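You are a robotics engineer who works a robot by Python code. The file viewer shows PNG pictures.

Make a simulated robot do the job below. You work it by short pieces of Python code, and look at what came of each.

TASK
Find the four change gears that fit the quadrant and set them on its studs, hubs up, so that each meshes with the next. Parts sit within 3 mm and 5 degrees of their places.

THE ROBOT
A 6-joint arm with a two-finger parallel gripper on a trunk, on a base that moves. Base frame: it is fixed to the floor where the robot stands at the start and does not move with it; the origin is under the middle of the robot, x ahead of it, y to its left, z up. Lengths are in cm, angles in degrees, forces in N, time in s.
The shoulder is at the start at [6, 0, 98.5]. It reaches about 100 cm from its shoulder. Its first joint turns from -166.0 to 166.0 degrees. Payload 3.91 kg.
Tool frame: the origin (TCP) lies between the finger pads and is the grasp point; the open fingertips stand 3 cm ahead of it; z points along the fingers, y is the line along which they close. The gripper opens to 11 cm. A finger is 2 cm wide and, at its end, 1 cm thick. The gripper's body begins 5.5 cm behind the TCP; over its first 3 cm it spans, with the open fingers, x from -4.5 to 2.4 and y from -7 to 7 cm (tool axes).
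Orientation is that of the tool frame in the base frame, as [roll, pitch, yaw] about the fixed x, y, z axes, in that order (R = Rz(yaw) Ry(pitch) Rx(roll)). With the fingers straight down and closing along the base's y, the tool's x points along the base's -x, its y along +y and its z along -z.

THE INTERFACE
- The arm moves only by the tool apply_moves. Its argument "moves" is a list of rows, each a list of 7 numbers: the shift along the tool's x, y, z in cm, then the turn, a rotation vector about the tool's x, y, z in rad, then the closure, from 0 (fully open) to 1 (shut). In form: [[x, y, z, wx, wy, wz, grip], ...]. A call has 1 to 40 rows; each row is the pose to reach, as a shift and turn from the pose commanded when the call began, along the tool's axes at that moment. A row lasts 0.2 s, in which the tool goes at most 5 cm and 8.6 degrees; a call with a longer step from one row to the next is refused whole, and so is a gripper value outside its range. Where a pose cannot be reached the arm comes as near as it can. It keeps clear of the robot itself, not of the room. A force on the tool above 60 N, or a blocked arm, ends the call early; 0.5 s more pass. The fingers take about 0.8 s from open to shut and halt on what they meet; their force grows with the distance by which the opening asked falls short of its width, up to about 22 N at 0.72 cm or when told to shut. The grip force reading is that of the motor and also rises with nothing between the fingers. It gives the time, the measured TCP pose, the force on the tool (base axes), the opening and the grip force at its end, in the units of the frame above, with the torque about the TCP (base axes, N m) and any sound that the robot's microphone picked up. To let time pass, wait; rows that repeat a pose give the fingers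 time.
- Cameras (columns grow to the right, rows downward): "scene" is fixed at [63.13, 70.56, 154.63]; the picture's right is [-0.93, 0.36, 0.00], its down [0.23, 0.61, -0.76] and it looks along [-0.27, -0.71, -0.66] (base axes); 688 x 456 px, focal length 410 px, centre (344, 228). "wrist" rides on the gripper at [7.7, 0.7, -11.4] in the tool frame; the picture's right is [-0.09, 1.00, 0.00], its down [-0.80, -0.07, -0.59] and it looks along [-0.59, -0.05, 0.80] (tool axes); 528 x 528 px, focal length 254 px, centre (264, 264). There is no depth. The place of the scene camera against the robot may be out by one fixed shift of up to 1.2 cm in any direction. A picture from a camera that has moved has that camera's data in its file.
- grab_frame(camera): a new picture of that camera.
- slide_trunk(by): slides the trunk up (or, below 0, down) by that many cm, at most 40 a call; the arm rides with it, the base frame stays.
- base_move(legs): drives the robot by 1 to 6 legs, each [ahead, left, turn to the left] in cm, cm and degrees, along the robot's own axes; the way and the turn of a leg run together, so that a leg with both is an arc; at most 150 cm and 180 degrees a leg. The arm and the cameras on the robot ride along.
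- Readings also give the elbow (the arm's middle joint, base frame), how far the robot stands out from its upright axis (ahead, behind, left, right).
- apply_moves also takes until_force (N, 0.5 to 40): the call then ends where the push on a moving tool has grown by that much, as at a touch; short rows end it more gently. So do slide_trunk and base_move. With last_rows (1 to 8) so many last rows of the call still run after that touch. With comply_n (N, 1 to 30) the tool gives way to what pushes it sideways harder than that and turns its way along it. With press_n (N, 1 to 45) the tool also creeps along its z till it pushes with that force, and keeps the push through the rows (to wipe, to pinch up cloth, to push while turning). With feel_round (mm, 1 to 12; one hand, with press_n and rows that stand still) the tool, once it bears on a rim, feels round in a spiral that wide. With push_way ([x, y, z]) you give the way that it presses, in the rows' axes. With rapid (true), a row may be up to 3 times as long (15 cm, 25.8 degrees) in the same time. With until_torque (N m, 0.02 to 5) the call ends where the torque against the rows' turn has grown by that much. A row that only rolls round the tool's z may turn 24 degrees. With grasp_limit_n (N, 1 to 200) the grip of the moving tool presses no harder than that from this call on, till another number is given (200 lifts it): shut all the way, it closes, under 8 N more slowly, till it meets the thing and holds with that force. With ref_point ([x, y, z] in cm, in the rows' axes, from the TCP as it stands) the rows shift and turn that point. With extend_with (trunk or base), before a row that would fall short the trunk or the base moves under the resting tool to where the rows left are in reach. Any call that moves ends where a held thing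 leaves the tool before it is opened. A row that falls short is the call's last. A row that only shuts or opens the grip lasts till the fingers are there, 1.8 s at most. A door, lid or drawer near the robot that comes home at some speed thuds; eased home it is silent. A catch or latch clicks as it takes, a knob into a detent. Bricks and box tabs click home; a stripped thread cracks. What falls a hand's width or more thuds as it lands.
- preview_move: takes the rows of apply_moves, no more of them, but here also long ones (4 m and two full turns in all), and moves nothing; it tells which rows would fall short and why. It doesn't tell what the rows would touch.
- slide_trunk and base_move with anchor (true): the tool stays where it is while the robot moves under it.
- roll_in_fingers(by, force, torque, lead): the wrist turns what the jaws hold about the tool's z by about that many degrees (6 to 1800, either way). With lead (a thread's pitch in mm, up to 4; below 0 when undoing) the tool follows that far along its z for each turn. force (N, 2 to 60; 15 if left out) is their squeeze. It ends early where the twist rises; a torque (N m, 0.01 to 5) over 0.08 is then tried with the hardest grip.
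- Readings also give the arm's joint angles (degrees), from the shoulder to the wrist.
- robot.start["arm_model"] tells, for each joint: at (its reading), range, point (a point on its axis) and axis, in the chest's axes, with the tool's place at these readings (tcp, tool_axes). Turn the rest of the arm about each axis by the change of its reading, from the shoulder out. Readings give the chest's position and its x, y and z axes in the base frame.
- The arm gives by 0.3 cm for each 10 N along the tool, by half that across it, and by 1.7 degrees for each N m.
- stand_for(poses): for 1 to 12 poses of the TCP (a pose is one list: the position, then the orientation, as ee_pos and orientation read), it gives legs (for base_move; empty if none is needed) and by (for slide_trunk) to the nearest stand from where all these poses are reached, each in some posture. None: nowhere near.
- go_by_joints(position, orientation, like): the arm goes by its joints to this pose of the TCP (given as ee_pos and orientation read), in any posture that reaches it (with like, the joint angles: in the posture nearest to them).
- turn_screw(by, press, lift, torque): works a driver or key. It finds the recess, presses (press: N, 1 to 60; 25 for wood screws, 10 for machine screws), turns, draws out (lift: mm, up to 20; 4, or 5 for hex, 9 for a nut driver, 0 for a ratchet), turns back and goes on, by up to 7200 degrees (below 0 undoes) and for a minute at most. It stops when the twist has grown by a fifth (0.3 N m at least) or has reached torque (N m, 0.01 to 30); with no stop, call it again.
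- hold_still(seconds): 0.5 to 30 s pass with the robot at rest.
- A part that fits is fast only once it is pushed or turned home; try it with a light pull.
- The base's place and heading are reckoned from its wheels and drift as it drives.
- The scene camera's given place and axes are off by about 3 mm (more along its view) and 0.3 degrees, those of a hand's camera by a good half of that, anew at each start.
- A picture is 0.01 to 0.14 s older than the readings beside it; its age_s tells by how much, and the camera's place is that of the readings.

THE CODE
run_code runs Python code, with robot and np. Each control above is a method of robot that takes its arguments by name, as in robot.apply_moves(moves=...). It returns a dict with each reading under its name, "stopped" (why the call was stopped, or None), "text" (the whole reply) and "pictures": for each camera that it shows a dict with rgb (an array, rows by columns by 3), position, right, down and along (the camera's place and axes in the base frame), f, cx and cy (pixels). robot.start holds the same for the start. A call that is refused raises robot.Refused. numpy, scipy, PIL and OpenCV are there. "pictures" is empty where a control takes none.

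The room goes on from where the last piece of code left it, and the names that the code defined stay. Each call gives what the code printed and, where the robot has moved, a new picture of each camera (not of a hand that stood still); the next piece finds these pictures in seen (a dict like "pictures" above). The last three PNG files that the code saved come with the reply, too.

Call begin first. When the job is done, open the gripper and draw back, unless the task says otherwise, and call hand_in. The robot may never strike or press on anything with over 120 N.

Request:
begin()

```text
The code runs in /workdir/runs/start0.
clock: 0.0
ee_pos: [23.88, -46.01, 107.61]
orientation: [179.9, 0.1, -179.9]
ft_force: [-0.3, 1.2, -0.4]
ft_torque: [0.0, 0.02, 0.02]
finger_gap: 10.97
grip_force: 0.1
joint angles: [61.2, 25.8, 0.0, 74.2, 0.0, 80.0, -61.2]
elbow: [12.87, -12.44, 139.29]
trunk travel left (down, up): [-40.0, 14.0]
robot x, y, heading: [-0.01, -0.01, 0.2]
stands out: [34.5, 28.0, 28.0, 53.1]
chest position: [0.02, -0.14, 98.59]
chest axes: [[1.0, 0.0, -0.0001], [0.0, 1.0, 0.0014], [0.0001, -0.0014, 1.0]]
at 0 s; pictures: scene, wrist
```

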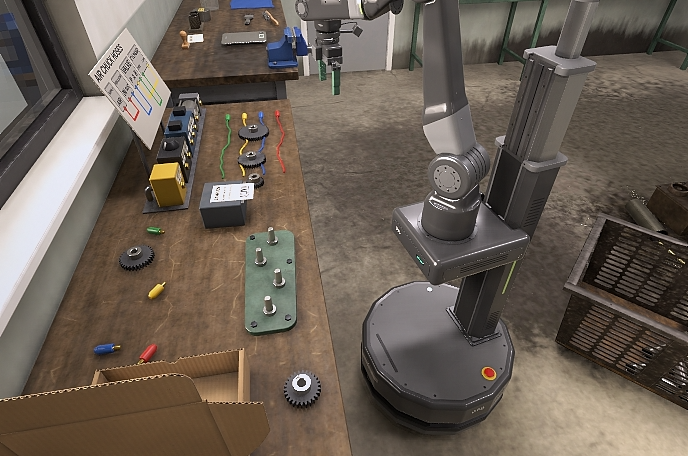

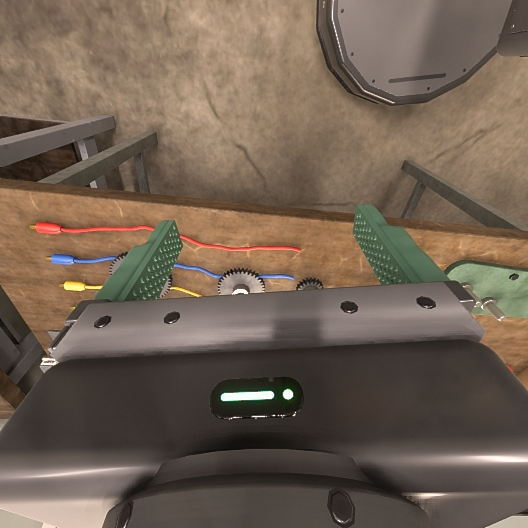

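```python
from PIL import Image
import json
s=robot.start
for k,v in s.items():
    if k!='pictures': print(k,':',v)
for k,p in s['pictures'].items():
    print(k,{a:b for a,b in p.items() if a!='rgb'})
im=Image.fromarray(s['pictures']['scene']['rgb'])
im.crop((80,80,350,430)).resize((1080,1400),Image.LANCZOS).save('a.png')
```

```text
stopped : None
text : clock: 0.0
ee_pos: [23.88, -46.01, 107.61]
orientation: [179.9, 0.1, -179.9]
ft_force: [-0.3, 1.2, -0.4]
ft_torque: [0.0, 0.02, 0.02]
finger_gap: 10.97
grip_force: 0.1
joint angles: [61.2, 25.8, 0.0, 74.2, 0.0, 80.0, -61.2]
elbow: [12.87, -12.44, 139.29]
trunk travel left (down, up): [-40.0, 14.0]
robot x, y, heading: [-0.01, -0.01, 0.2]
stands out: [34.5, 28.0, 28.0, 53.1]
chest position: [0.02, -0.14, 98.59]
chest axes: [[1.0, 0.0, -0.0001], [0.0, 1.0, 0.0014], [0.0001, -0.0014, 1.0]]
clock : 0.0
ee_pos : [23.88, -46.01, 107.61]
orientation : [179.9, 0.1, -179.9]
ft_force : [-0.3, 1.2, -0.4]
ft_torque : [0.0, 0.02, 0.02]
finger_gap : 10.97
grip_force : 0.1
joint angles : [61.2, 25.8, 0.0, 74.2, 0.0, 80.0, -61.2]
elbow : [12.87, -12.44, 139.29]
trunk travel left (down, up) : [-40.0, 14.0]
robot x, y, heading : [-0.01, -0.01, 0.2]
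stands out : [34.5, 28.0, 28.0, 53.1]
chest position : [0.02, -0.14, 98.59]
chest axes : [[1.0, 0.0, -0.0001], [0.0, 1.0, 0.0014], [0.0001, -0.0014, 1.0]]
arm_model : {'at': [61.2, 25.81, 0.0, 74.17, -0.01, 80.0, -61.19], 'range': [[-164.0, 164.0], [-84.0, 118.0], [0.0, 0.0], [2.0, 152.0], [-164.0, 164.0], [-115.0, 115.0], [-172.0, 172.0]], 'point': [[5.99, 0.11, -17.99], [5.99, 0.14, 0.01], [8.69, -4.77, 11.63], [12.83, -12.27, 40.92], [17.88, -21.46, 34.01], [23.79, -45.73, 29.81], [23.79, -45.74, 22.81]], 'axis': [[0.0001, -0.0014, -1.0], [0.8763, 0.4817, -0.0005], [0.0, 0.0, 0.0], [0.8763, 0.4817, -0.0005], [0.4745, -0.8633, -0.172], [0.8763, 0.4818, -0.0008], [0.0001, -0.0018, -1.0]], 'slides': [False, False, False, False, False, False, False], 'tcp': [23.79, -45.77, 9.31], 'tool_axes': [[-1.0, 0.0001, -0.0001], [0.0001, 1.0, -0.0018], [0.0001, -0.0018, -1.0]]}
scene {'position': array([ 63.13,  70.56, 154.63]), 'right': array([-0.9342,  0.3567,  0.    ]), 'down': array([ 0.2339,  0.6126, -0.755 ]), 'along': array([-0.2693, -0.7053, -0.6557]), 'f': 410.0, 'cx': 344.0, 'cy': 228.0, 'age_s': 0.038}
wrist {'position': array([ 16.2 , -45.36, 119.01]), 'right': array([0.0864, 0.9963, 0.0015]), 'down': array([ 0.8018, -0.0704,  0.5934]), 'along': array([ 0.5913, -0.0501, -0.8049]), 'f': 254.2, 'cx': 264.0, 'cy': 264.0, 'age_s': 0.026}
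at 0 s; pictures: a.png
```

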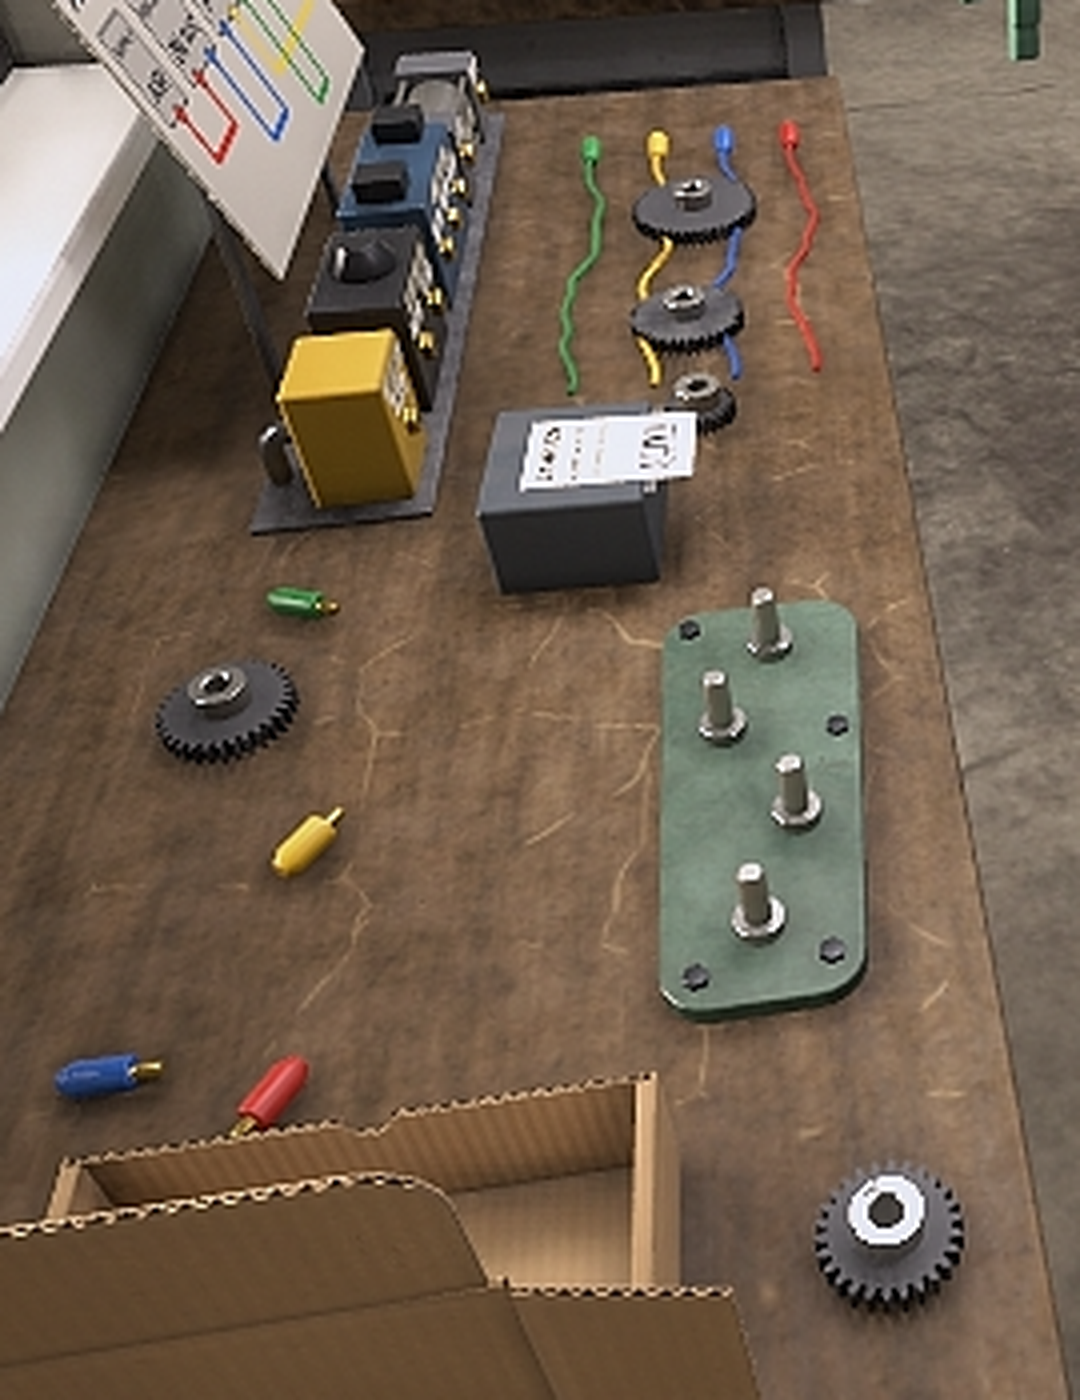

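```python
from scipy.spatial.transform import Rotation as Rot
import cv2
def ray(p,u,v):
    d=np.array(p['along'])+(u-p['cx'])/p['f']*np.array(p['right'])+(v-p['cy'])/p['f']*np.array(p['down'])
    return np.array(p['position'],float),d/np.linalg.norm(d)
def onz(p,u,v,z):
    o,d=ray(p,u,v); return o+d*(z-o[2])/d[2]
def proj(p,X):
    X=np.asarray(X,float)-np.array(p['position'])
    w=X@np.array(p['along'])
    return np.stack([p['cx']+p['f']*(X@np.array(p['right']))/w,p['cy']+p['f']*(X@np.array(p['down']))/w],-1)
def tri(obs):
    A=np.zeros((3,3));b=np.zeros(3)
    for p,u,v in obs:
        o,d=ray(p,u,v);M=np.eye(3)-np.outer(d,d);A+=M;b+=M@o
    X=np.linalg.solve(A,b)
    return X,[np.round(proj(p,X)-[u,v],1) for p,u,v in obs]
S0=s['pictures']['scene'];W0=s['pictures']['wrist']
print(tri([(S0,251,154),(W0,241,290)]))
print(tri([(S0,284,172),(W0,301,251)]))
print(tri([(S0,277,113),(W0,47,228)]))
print(tri([(S0,289,261),(W0,514,276)]))
```

```text
(array([ 49.12809579, -52.79157559,  82.7797141 ]), [array([1.1, 0.9]), array([-0.9,  2.1])])
(array([ 41.40386593, -40.89703867,  81.47913805]), [array([-0.2, -0.1]), array([ 0.2, -0.5])])
(array([ 33.1926812 , -82.73289396,  81.77995965]), [array([0.2, 0.2]), array([-0.4,  0.6])])
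(array([50.42178895, -0.95204211, 81.84113949]), [array([-0., -0.]), array([ 0., -0.])])
at 0 s; pictures: none, as the robot has not moved
```

```python
for n,(u,v,z) in dict(g1=(253,132,82.5),g2=(252,158,82.5),g3=(255,181,82),g4=(137,258,82),g5=(302,390,82),s1=(272,241,82.5),s2=(260,261,82.5),s3=(279,282,82.5),s4=(269,310,82.5),card=(232,192,88),boxc=(243,349,88),boxflap=(262,402,100),sign=(125,28,115),edge1=(289,100,81),edge2=(350,455,81),yel=(166,170,90)).items():
    print(n,onz(S0,u,v,z).round(1))
Image.fromarray(W0['rgb']).crop((0,180,528,380)).resize((1584,600),Image.LANCZOS).save('a.png')
```

```text
g1 [ 45.6 -69.2  82.5]
g2 [ 49.5 -51.3  82.5]
g3 [ 51.2 -38.3  82. ]
g4 [ 85.6 -15.3  82. ]
g5 [56.9 32.5 82. ]
s1 [52.7 -8.9 82.5]
s2 [57.2 -2.8 82.5]
s3 [54.5  5.5 82.5]
s4 [58.5 12.6 82.5]
card [ 59.2 -26.3  88. ]
boxc [65.4 24.1 88. ]
boxflap [ 64.1  41.6 100. ]
sign [ 79.1 -94.2 115. ]
edge1 [ 25.1 -95.   81. ]
edge2 [52.6 45.8 81. ]
yel [ 75.3 -40.9  90. ]
at 0 s; pictures: a.png
```

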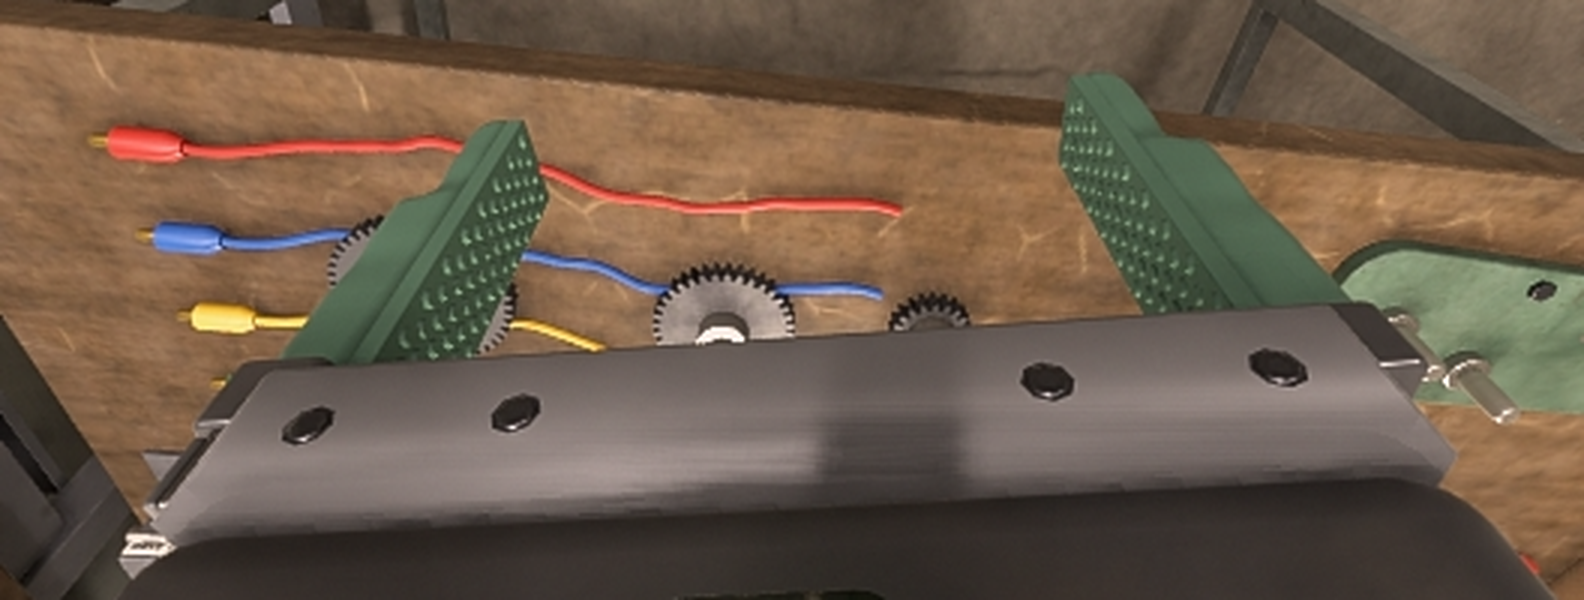

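```python
LAST={'r':robot.start}
def Rm(o): return Rot.from_euler('xyz',o,degrees=True).as_matrix()
def Rdown(yaw=0,tilt=0):
    # fingers down; yaw 0 = camera on robot's side; tilt>0: fingers lean back toward the camera side
    return Rot.from_euler('z',yaw,degrees=True).as_matrix()@Rot.from_euler('y',tilt,degrees=True).as_matrix()@np.diag([-1.,1,-1])
G={'g':0.0}
def pose():
    r=LAST['r'];return np.array(r['ee_pos'],float),Rm(r['orientation'])
def brief(r):
    print('t',r['clock'],'pos',r['ee_pos'],'ori',r['orientation'],'F',r['ft_force'],'T',r['ft_torque'],'gap',r['finger_gap'],'gf',r['grip_force'],'stop',r['stopped'])
    ex=[l for l in r['text'].split('\n') if l.split(':')[0] not in ('clock','ee_pos','orientation','ft_force','ft_torque','finger_gap','grip_force','joint angles','elbow','trunk travel left (down, up)','robot x, y, heading','stands out','chest position','chest axes')]
    if ex: print('   ',ex)
def rows_to(P,R=None,g=None,step=3.0,astep=6.0,hold=1):
    p0,R0=pose()
    if R is None: R=R0
    if g is None: g=G['g']
    d=R0.T@(np.array(P,float)-p0); w=Rot.from_matrix(R0.T@R).as_rotvec()
    n=int(max(1,np.ceil(np.linalg.norm(d)/step),np.ceil(np.degrees(np.linalg.norm(w))/astep)))
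    rows=[list(d*(i/n))+list(w*(i/n))+[g] for i in range(1,n+1)]
    rows+= [rows[-1]]*hold
    return [[float(x) for x in r] for r in rows]
def act(rows,quiet=False,**k):
    r=robot.apply_moves(moves=rows,**k);LAST['r']=r;G['g']=rows[-1][6]
    if not quiet: brief(r)
    return r
def go(P,R=None,g=None,step=3.0,astep=6.0,hold=1,quiet=False,**k):
    rows=rows_to(P,R,g,step,astep,hold)
    assert len(rows)<=40,len(rows)
    return act(rows,quiet,**k)
def snap(c='wrist'):
    r=robot.grab_frame(camera=c);return r['pictures'][c]
def show(p,name='a.png',box=None,k=3):
    im=Image.fromarray(p['rgb'] if isinstance(p,dict) else p)
    if box: im=im.crop(box)
    im.resize((int(im.width*k),int(im.height*k)),Image.BICUBIC).save(name)
print(robot.preview_move(moves=rows_to([62,-26,106],Rdown(-11)))['text'])
r=go([62,-26,106],Rdown(-11))
V={}
V['card']=snap();show(V['card'],'a.png',(100,0,428,300),4)
print(r['joint angles'],r['elbow'])
```

```text
every row is in reach
t 4.2 pos [62.06, -26.14, 105.96] ori [-180.0, -0.2, 169.0] F [0.8, 0.2, 0.8] T [-0.01, 0.01, -0.02] gap 10.97 gf 0.2 stop None
    ["joints allow a turn about the tool's z of: [180.0, -160.0]"]
[18.8, 43.0, 0.0, 49.9, -0.2, 87.2, -7.8] [30.31, -8.38, 133.5]
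at 4 s; pictures: scene, wrist, a.png
```

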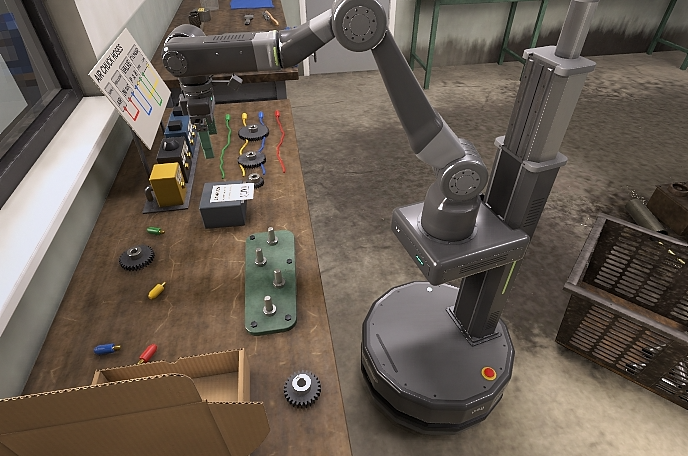

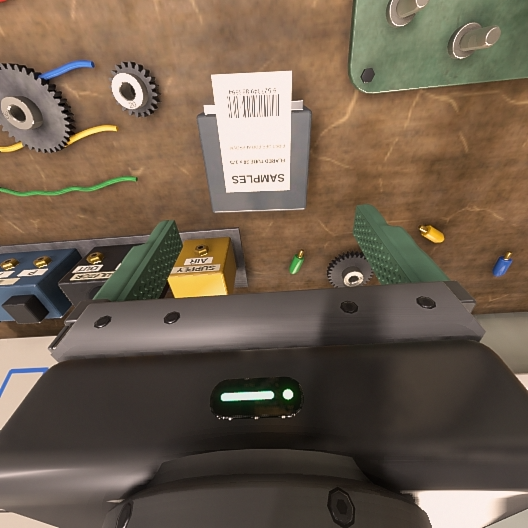

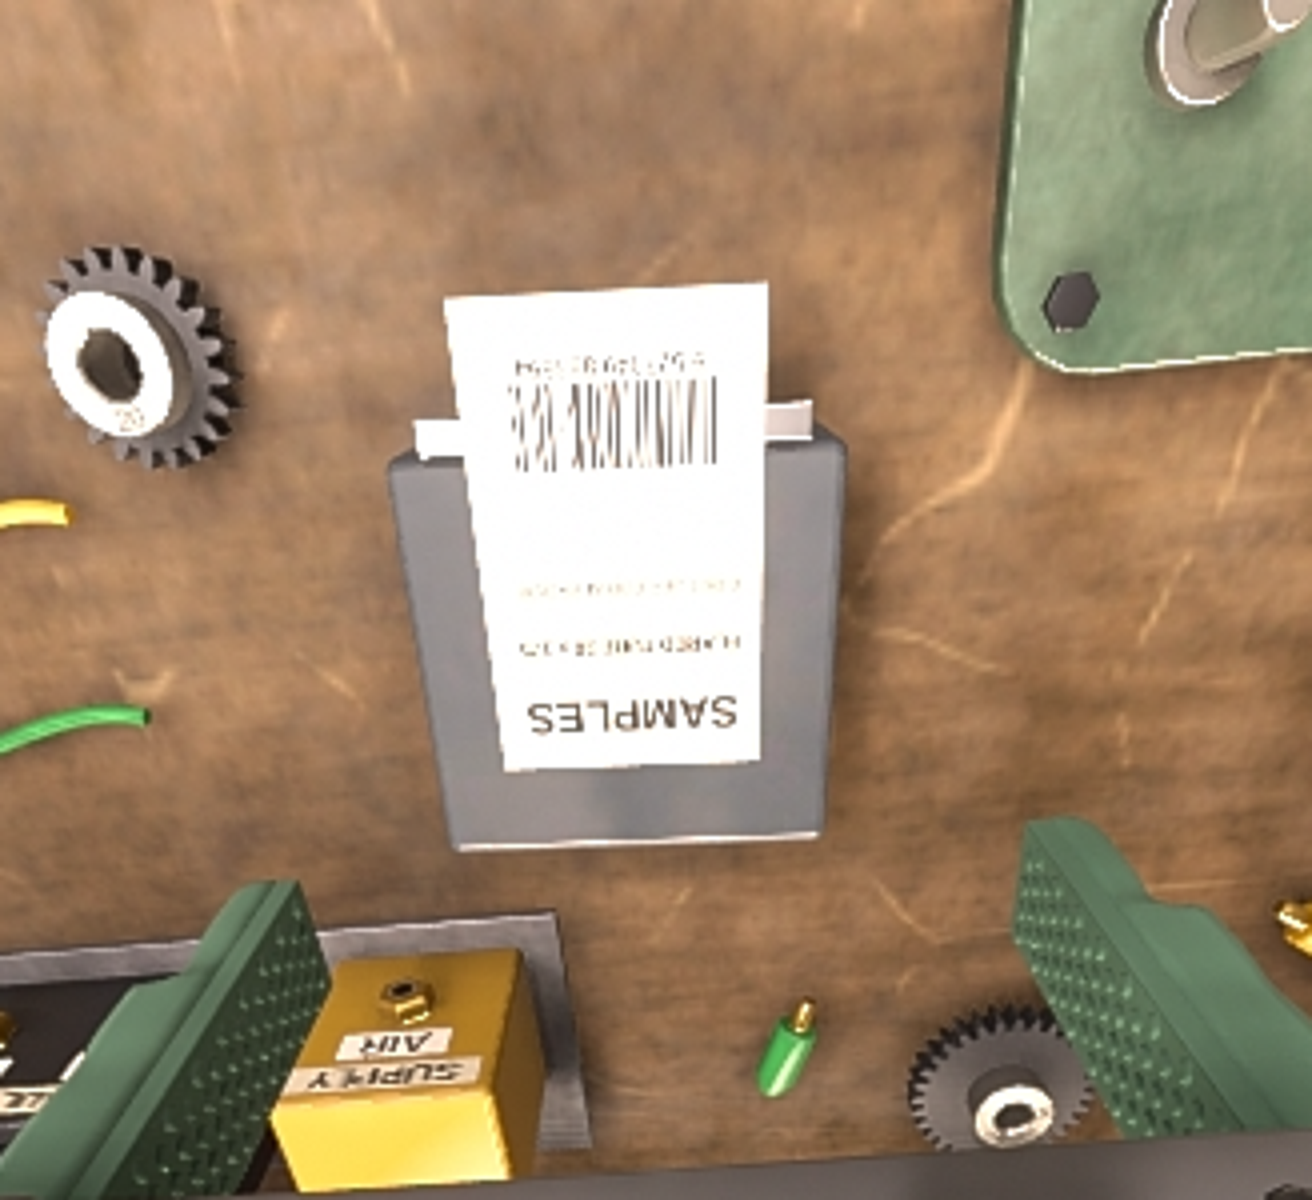

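```python
go([64,2,103],Rdown(-11),hold=2);V['q1']=snap()
go([62,-6,97],Rdown(-11),hold=2);V['q2']=snap()
go([64,9,97],Rdown(-11),hold=2);V['q3']=snap()
for i,n in enumerate(['q1','q2','q3']): show(V[n],n+'.png',(0,0,528,300),3)
```

```text
t 7.4 pos [64.1, 2.31, 102.87] ori [-179.9, -0.2, 169.0] F [0.8, 0.5, -0.5] T [-0.05, -0.05, -0.01] gap 10.97 gf 0.0 stop None
    ['mean force: [-0.09, 0.21, -0.09]', "joints allow a turn about the tool's z of: [150.0, -190.0]"]
t 8.8 pos [61.89, -6.12, 96.94] ori [-179.7, 0.1, 169.0] F [-0.3, 0.0, -0.7] T [-0.04, 0.02, -0.02] gap 10.97 gf 0.0 stop None
    ['mean force: [-0.64, -0.26, 0.09]', "joints allow a turn about the tool's z of: [160.0, -180.0]"]
t 10.6 pos [63.89, 8.97, 97.11] ori [179.9, 0.2, 169.0] F [0.1, -0.5, 0.2] T [0.02, 0.01, 0.01] gap 10.97 gf 0.1 stop None
    ['mean force: [0.03, 0.56, -0.03]', "joints allow a turn about the tool's z of: [140.0, -190.0]"]
at 11 s; pictures: scene, wrist, q1.png, q2.png, q3.png
```

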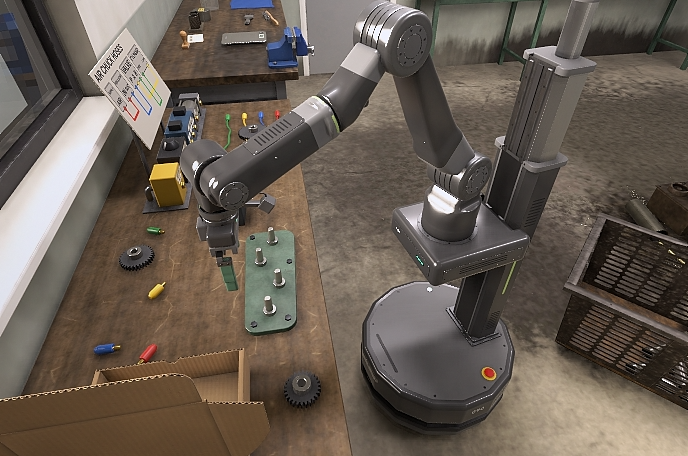

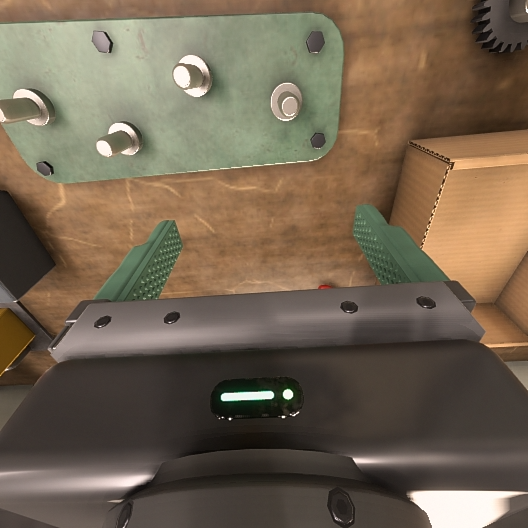

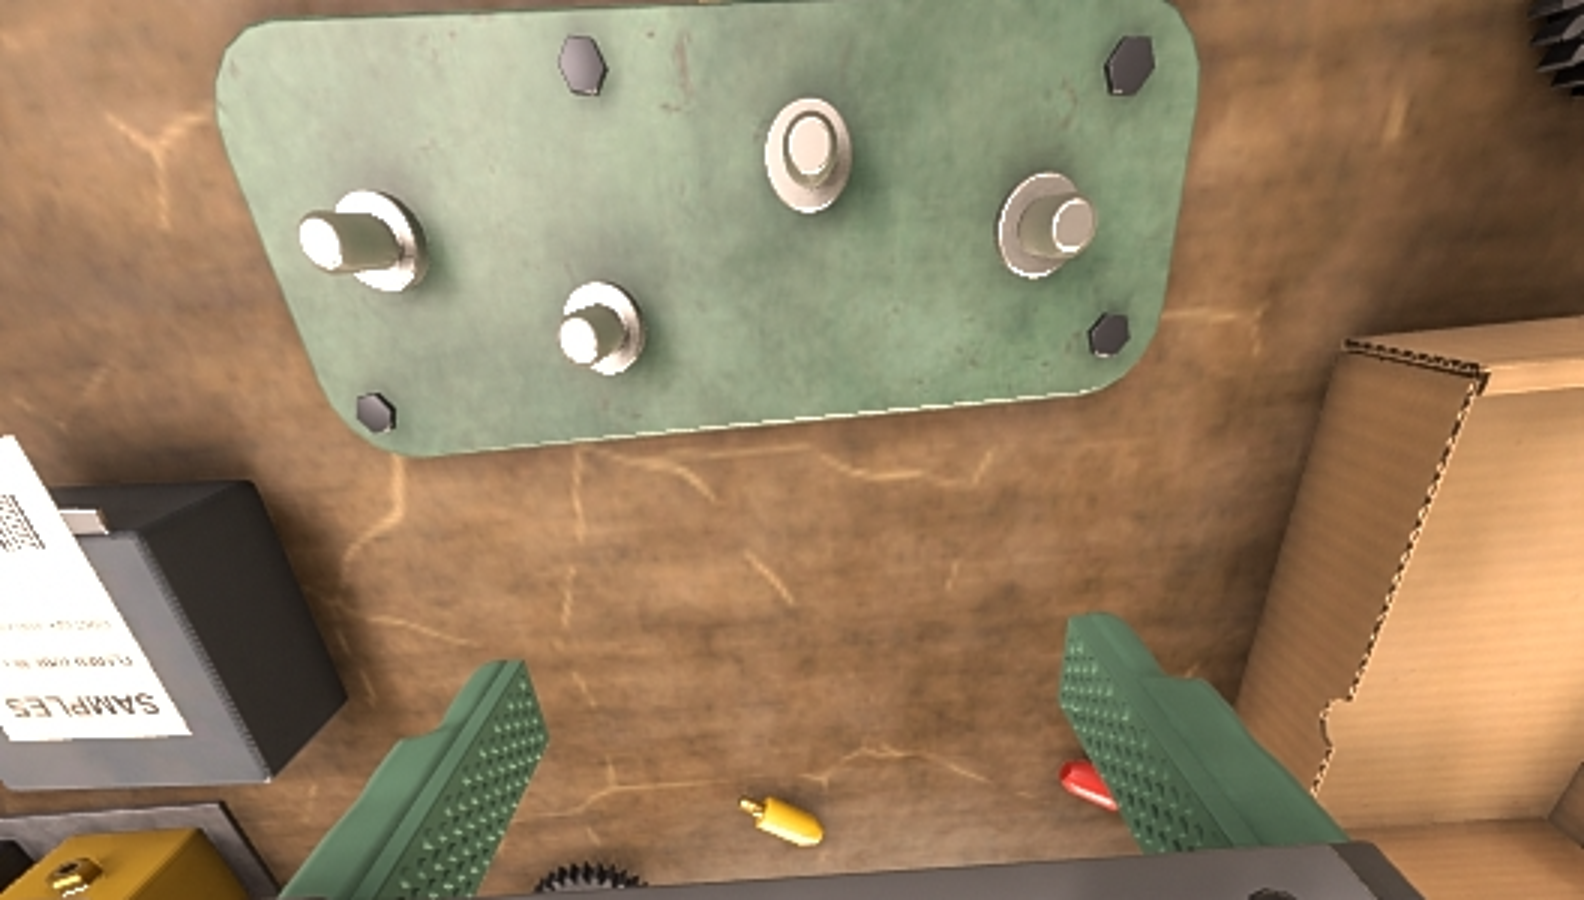

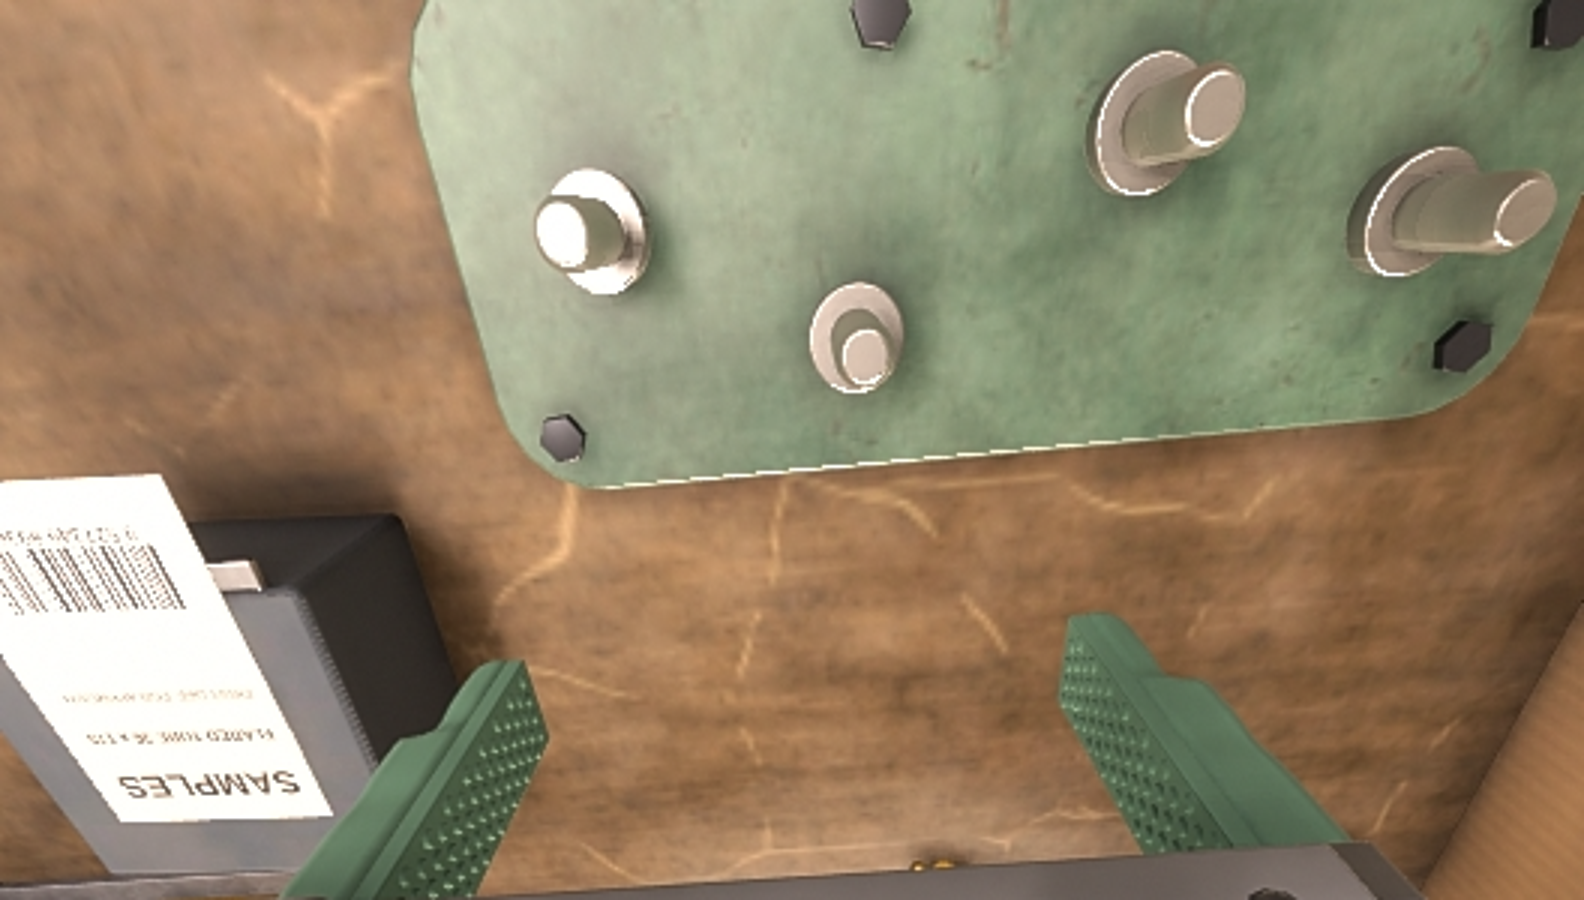

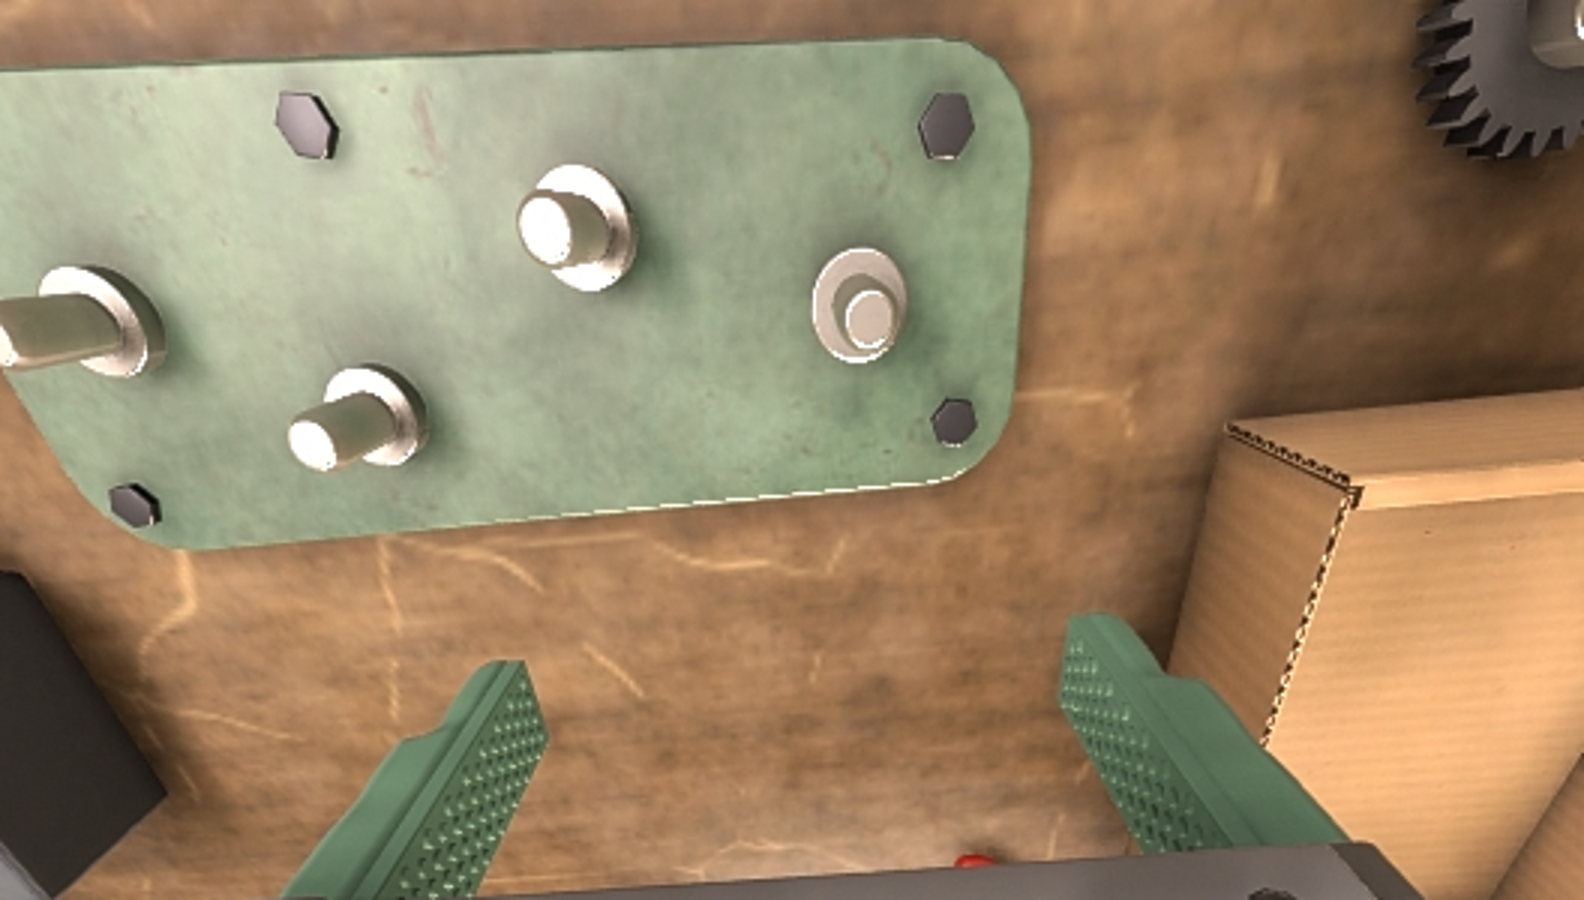

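```python
def o3(n,u,v,k=3,x0=0,y0=0): return (V[n],x0+u/k,y0+v/k)
tops={
1:[o3('q1',320,241),o3('q2',560,234)],
2:[o3('q1',579,341),o3('q2',866,356),o3('q3',311,444)],
3:[o3('q1',810,146),o3('q2',1215,108),o3('q3',545,229)],
4:[o3('q1',1073,224),o3('q2',1525,212),o3('q3',870,319)]}
ST={}
for k,o in tops.items():
    X,e=tri(o);ST[k]=X;print(k,X.round(2),e)
for a,b in[(1,2),(2,3),(3,4),(1,3),(2,4)]: print(a,b,np.linalg.norm((ST[a]-ST[b])[:2]).round(2))
print('collar',tri([o3('q1',808,155),o3('q2',1150,123),o3('q3',580,228)]))
print('collar',tri([o3('q1',1040,225),o3('q2',1422,211),o3('q3',860,305)]))
print('bolt',tri([o3('q1',375,412),o3('q2',562,438),o3('q3',131,507)]))
print('bolt',tri([o3('q1',1109,334),o3('q2',1466,346),o3('q3',954,422)]))
print('scratch',tri([o3('q1',157,153),o3('q2',322,118)]))
```

```text
1 [53.11 -9.13 86.22] [array([0.2, 0.6]), array([-0.1, -0.8])]
2 [57.57 -2.77 86.34] [array([0. , 0.1]), array([ 0. , -0.1]), array([-0.,  0.])]
3 [55.06  5.52 86.35] [array([0.2, 0.3]), array([-0. , -0.4]), array([-0.2, -0. ])]
4 [58.92 12.48 86.29] [array([0.1, 0.8]), array([ 0.1, -0.4]), array([-0.2, -0.5])]
1 2 7.77
2 3 8.66
3 4 7.96
1 3 14.78
2 4 15.31
collar (array([55.01907426,  5.51599858, 82.57486302]), [array([0.1, 0.4]), array([-0. ,  0.1]), array([-0.2, -0.5])])
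collar (array([58.892241  , 12.48767807, 82.62166256]), [array([0.4, 0.3]), array([-0.2,  0.1]), array([-0.4, -0.4])])
bolt (array([ 57.70961886, -12.39830325,  82.24977837]), [array([-0. ,  0.5]), array([0.2, 0.1]), array([-0.3, -0.6])])
bolt (array([62.84109167, 14.69046497, 82.14209144]), [array([0.2, 0.5]), array([ 0. , -0.1]), array([-0.2, -0.4])])
scratch (array([ 48.68713854, -15.60456355,  80.71121831]), [array([-0.2, -0.4]), array([0.2, 0.5])])
at 11 s; pictures: none, as the robot has not moved
```

```python
go([52,12,115],Rdown(-11),hold=0,quiet=True)
go([52,30,118],Rdown(-11),hold=2);V['L1']=snap();show(V['L1'],'a.png',(0,0,528,400),2.5)
```

```text
t 15.5 pos [52.17, 29.88, 117.97] ori [-180.0, 0.0, 168.9] F [1.1, 0.6, -0.4] T [0.0, 0.04, -0.01] gap 10.97 gf 0.0 stop None
    ['mean force: [-0.09, 0.12, 0.04]', "joints allow a turn about the tool's z of: [120.0, -220.0]"]
at 16 s; pictures: scene, wrist, a.png
```

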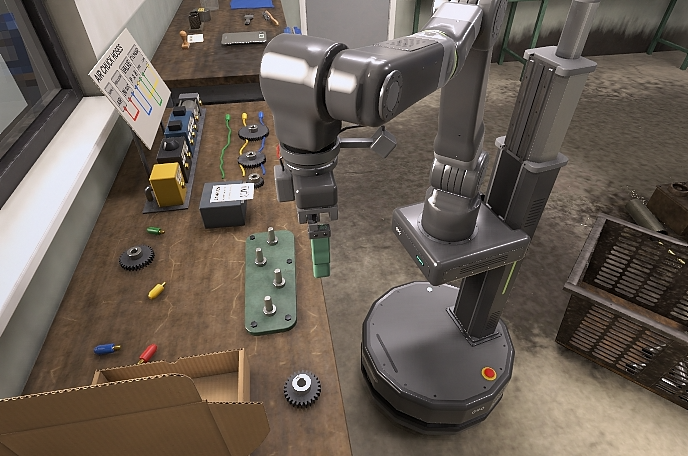

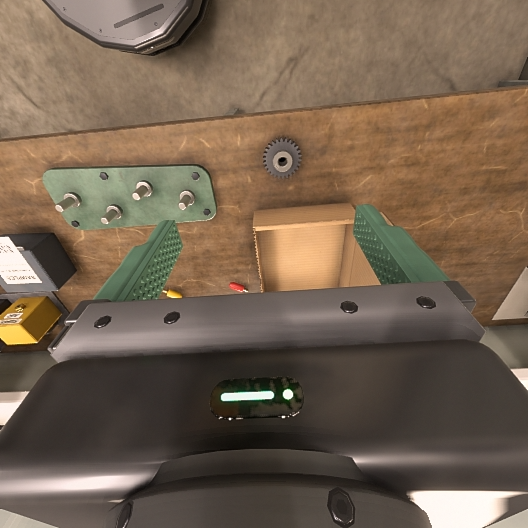

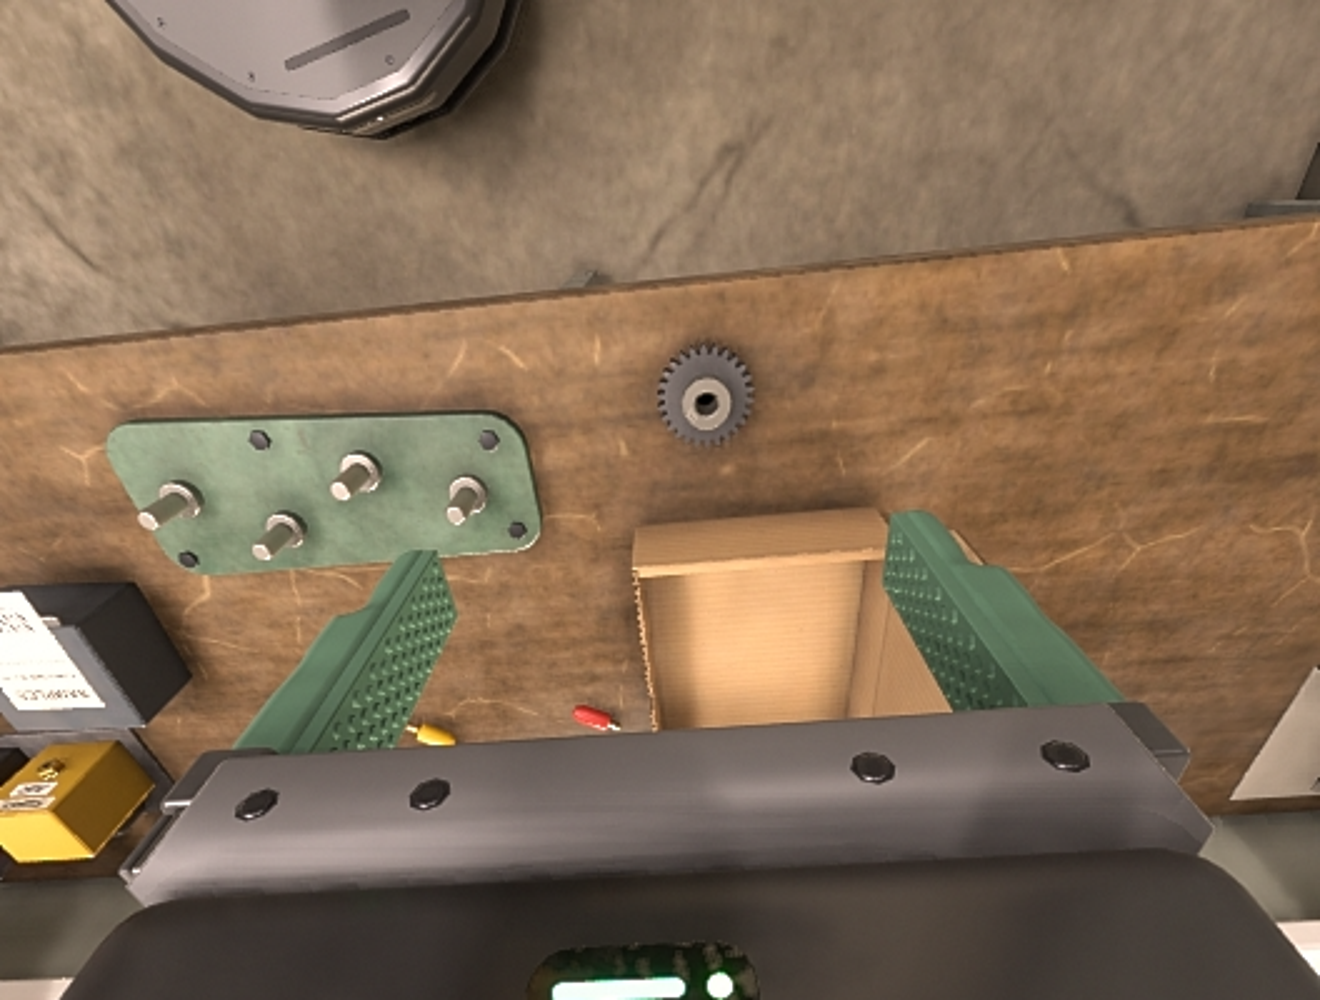

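```python
go([64,30,126],Rdown(-11,-35),hold=2);V['L2']=snap();show(V['L2'],'a.png',(0,0,528,320),3)
go([56,30,110],Rdown(-11),hold=0,quiet=True)
go([56.5,31.5,93],Rdown(-11),hold=2);V['g5a']=snap();show(V['g5a'],'b.png',(164,60,364,260),6)
```

```text
t 17.3 pos [63.84, 29.89, 126.08] ori [-179.6, 34.9, 169.6] F [0.1, 0.0, 0.9] T [0.01, 0.03, 0.02] gap 10.97 gf 0.0 stop None
    ['mean force: [0.37, -0.05, 0.47]', "joints allow a turn about the tool's z of: [120.0, -220.0]"]
t 20.8 pos [56.29, 31.59, 93.16] ori [-179.9, 0.2, 168.8] F [-0.5, -0.8, 0.6] T [-0.01, -0.01, 0.02] gap 10.97 gf 0.0 stop None
    ['mean force: [0.36, 0.88, -0.13]', "joints allow a turn about the tool's z of: [120.0, -220.0]"]
at 21 s; pictures: scene, wrist, a.png, b.png
```

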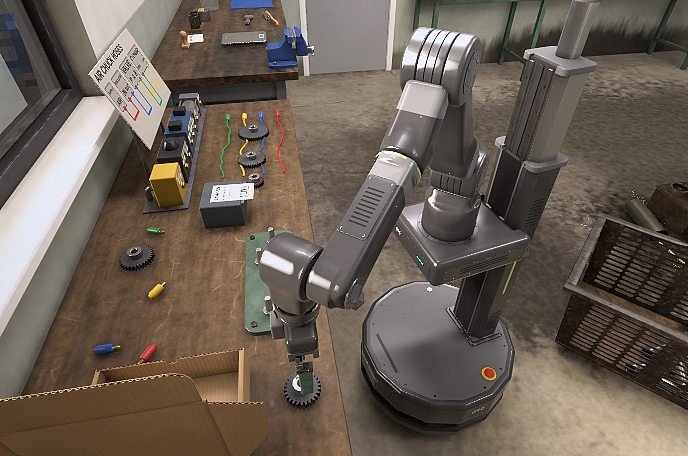

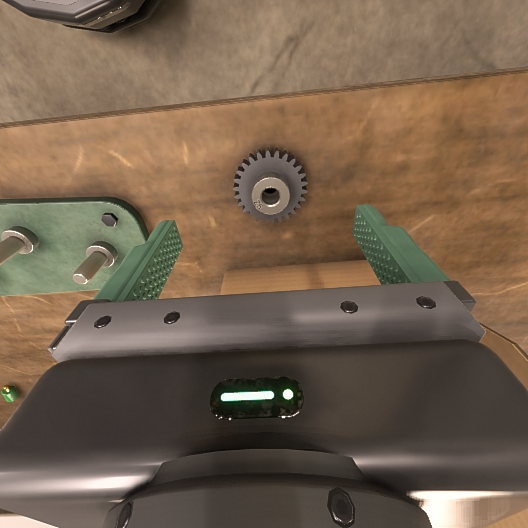

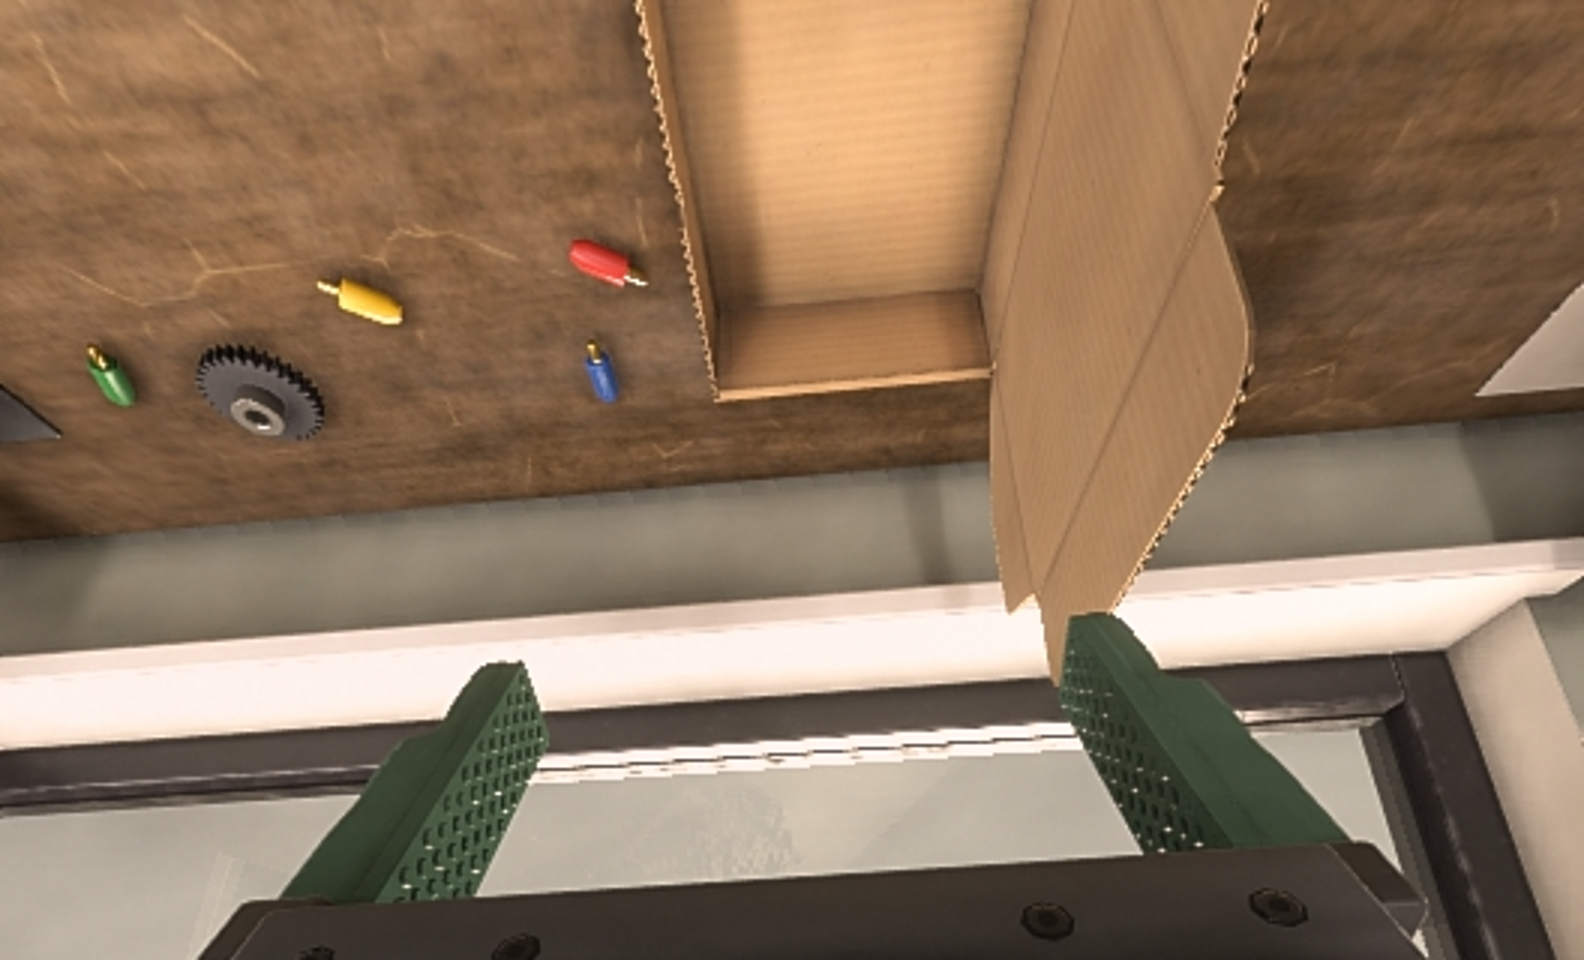

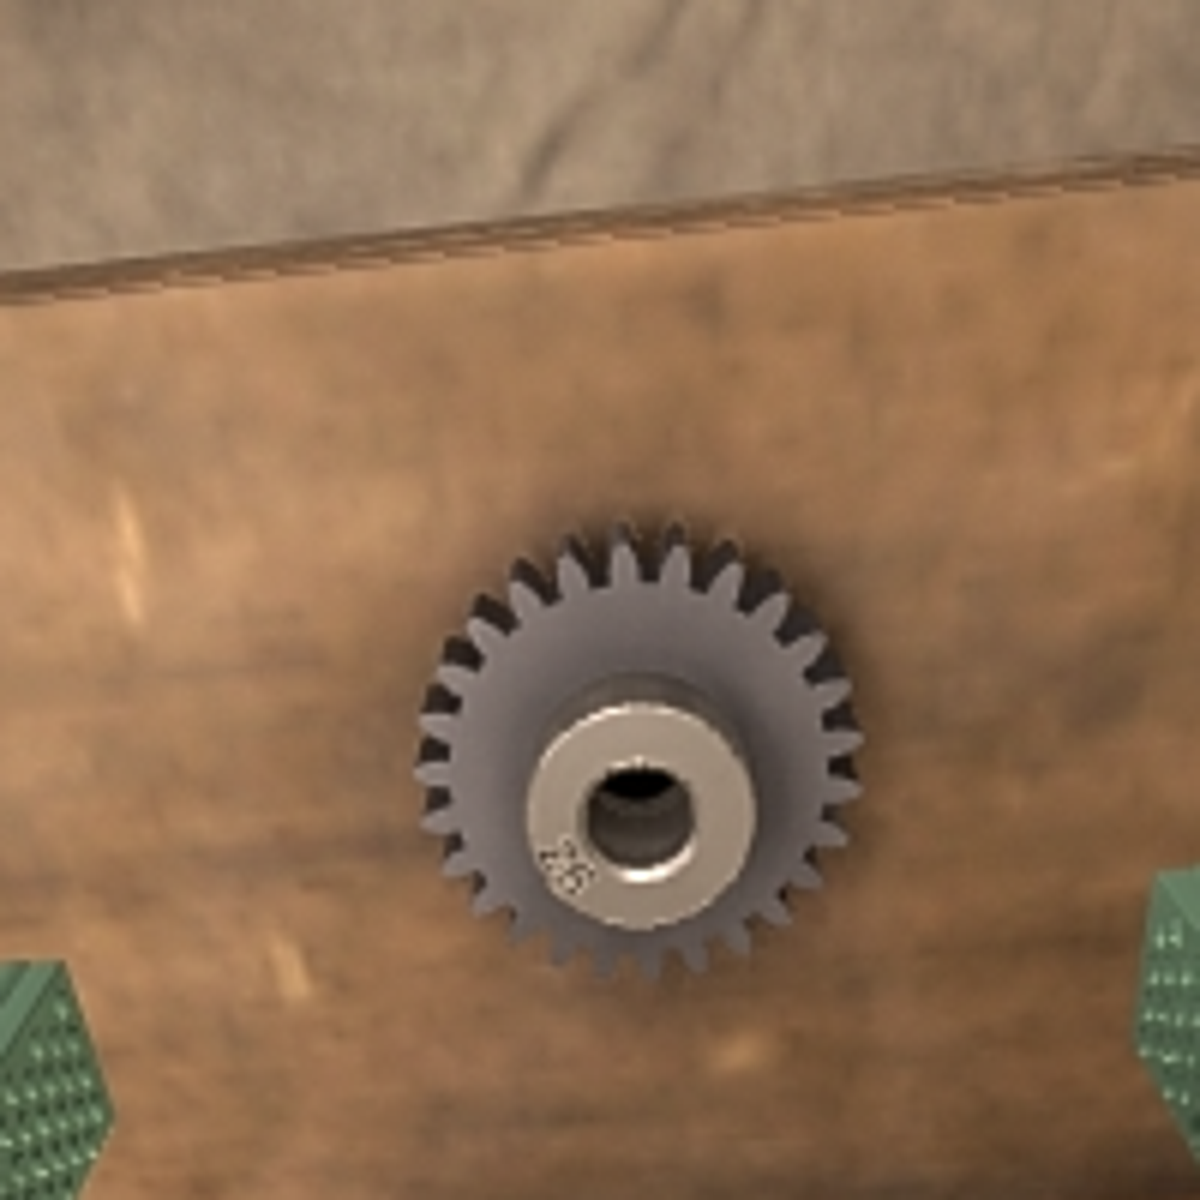

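```python
go([56,25,92],Rdown(-11),hold=2);V['g5b']=snap();show(V['g5b'],'a.png',(250,50,450,250),5)
go([55,22,106],Rdown(-11),hold=0,quiet=True)
print(robot.preview_move(moves=rows_to([84,-13,102],Rdown(-11,-15)))['text'])
go([70,0,106],Rdown(-11),hold=0,quiet=True)
go([84,-13,102],Rdown(-11,-15),hold=2);V['g4a']=snap();show(V['g4a'],'b.png',(150,40,350,240),6)
```

```text
t 21.8 pos [56.14, 25.08, 91.92] ori [179.9, 0.2, 169.2] F [0.0, 0.7, -1.1] T [0.03, 0.0, 0.01] gap 10.97 gf 0.0 stop None
    ['mean force: [0.25, -0.45, 0.23]', "joints allow a turn about the tool's z of: [120.0, -210.0]"]
every row is in reach
t 28.1 pos [84.08, -13.09, 101.35] ori [179.9, 14.7, 169.0] F [0.4, 0.7, 0.2] T [-0.03, -0.02, -0.03] gap 10.97 gf 0.0 stop None
    ['mean force: [0.41, -0.37, 0.2]', "joints allow a turn about the tool's z of: [160.0, -170.0]"]
at 28 s; pictures: scene, wrist, a.png, b.png
```

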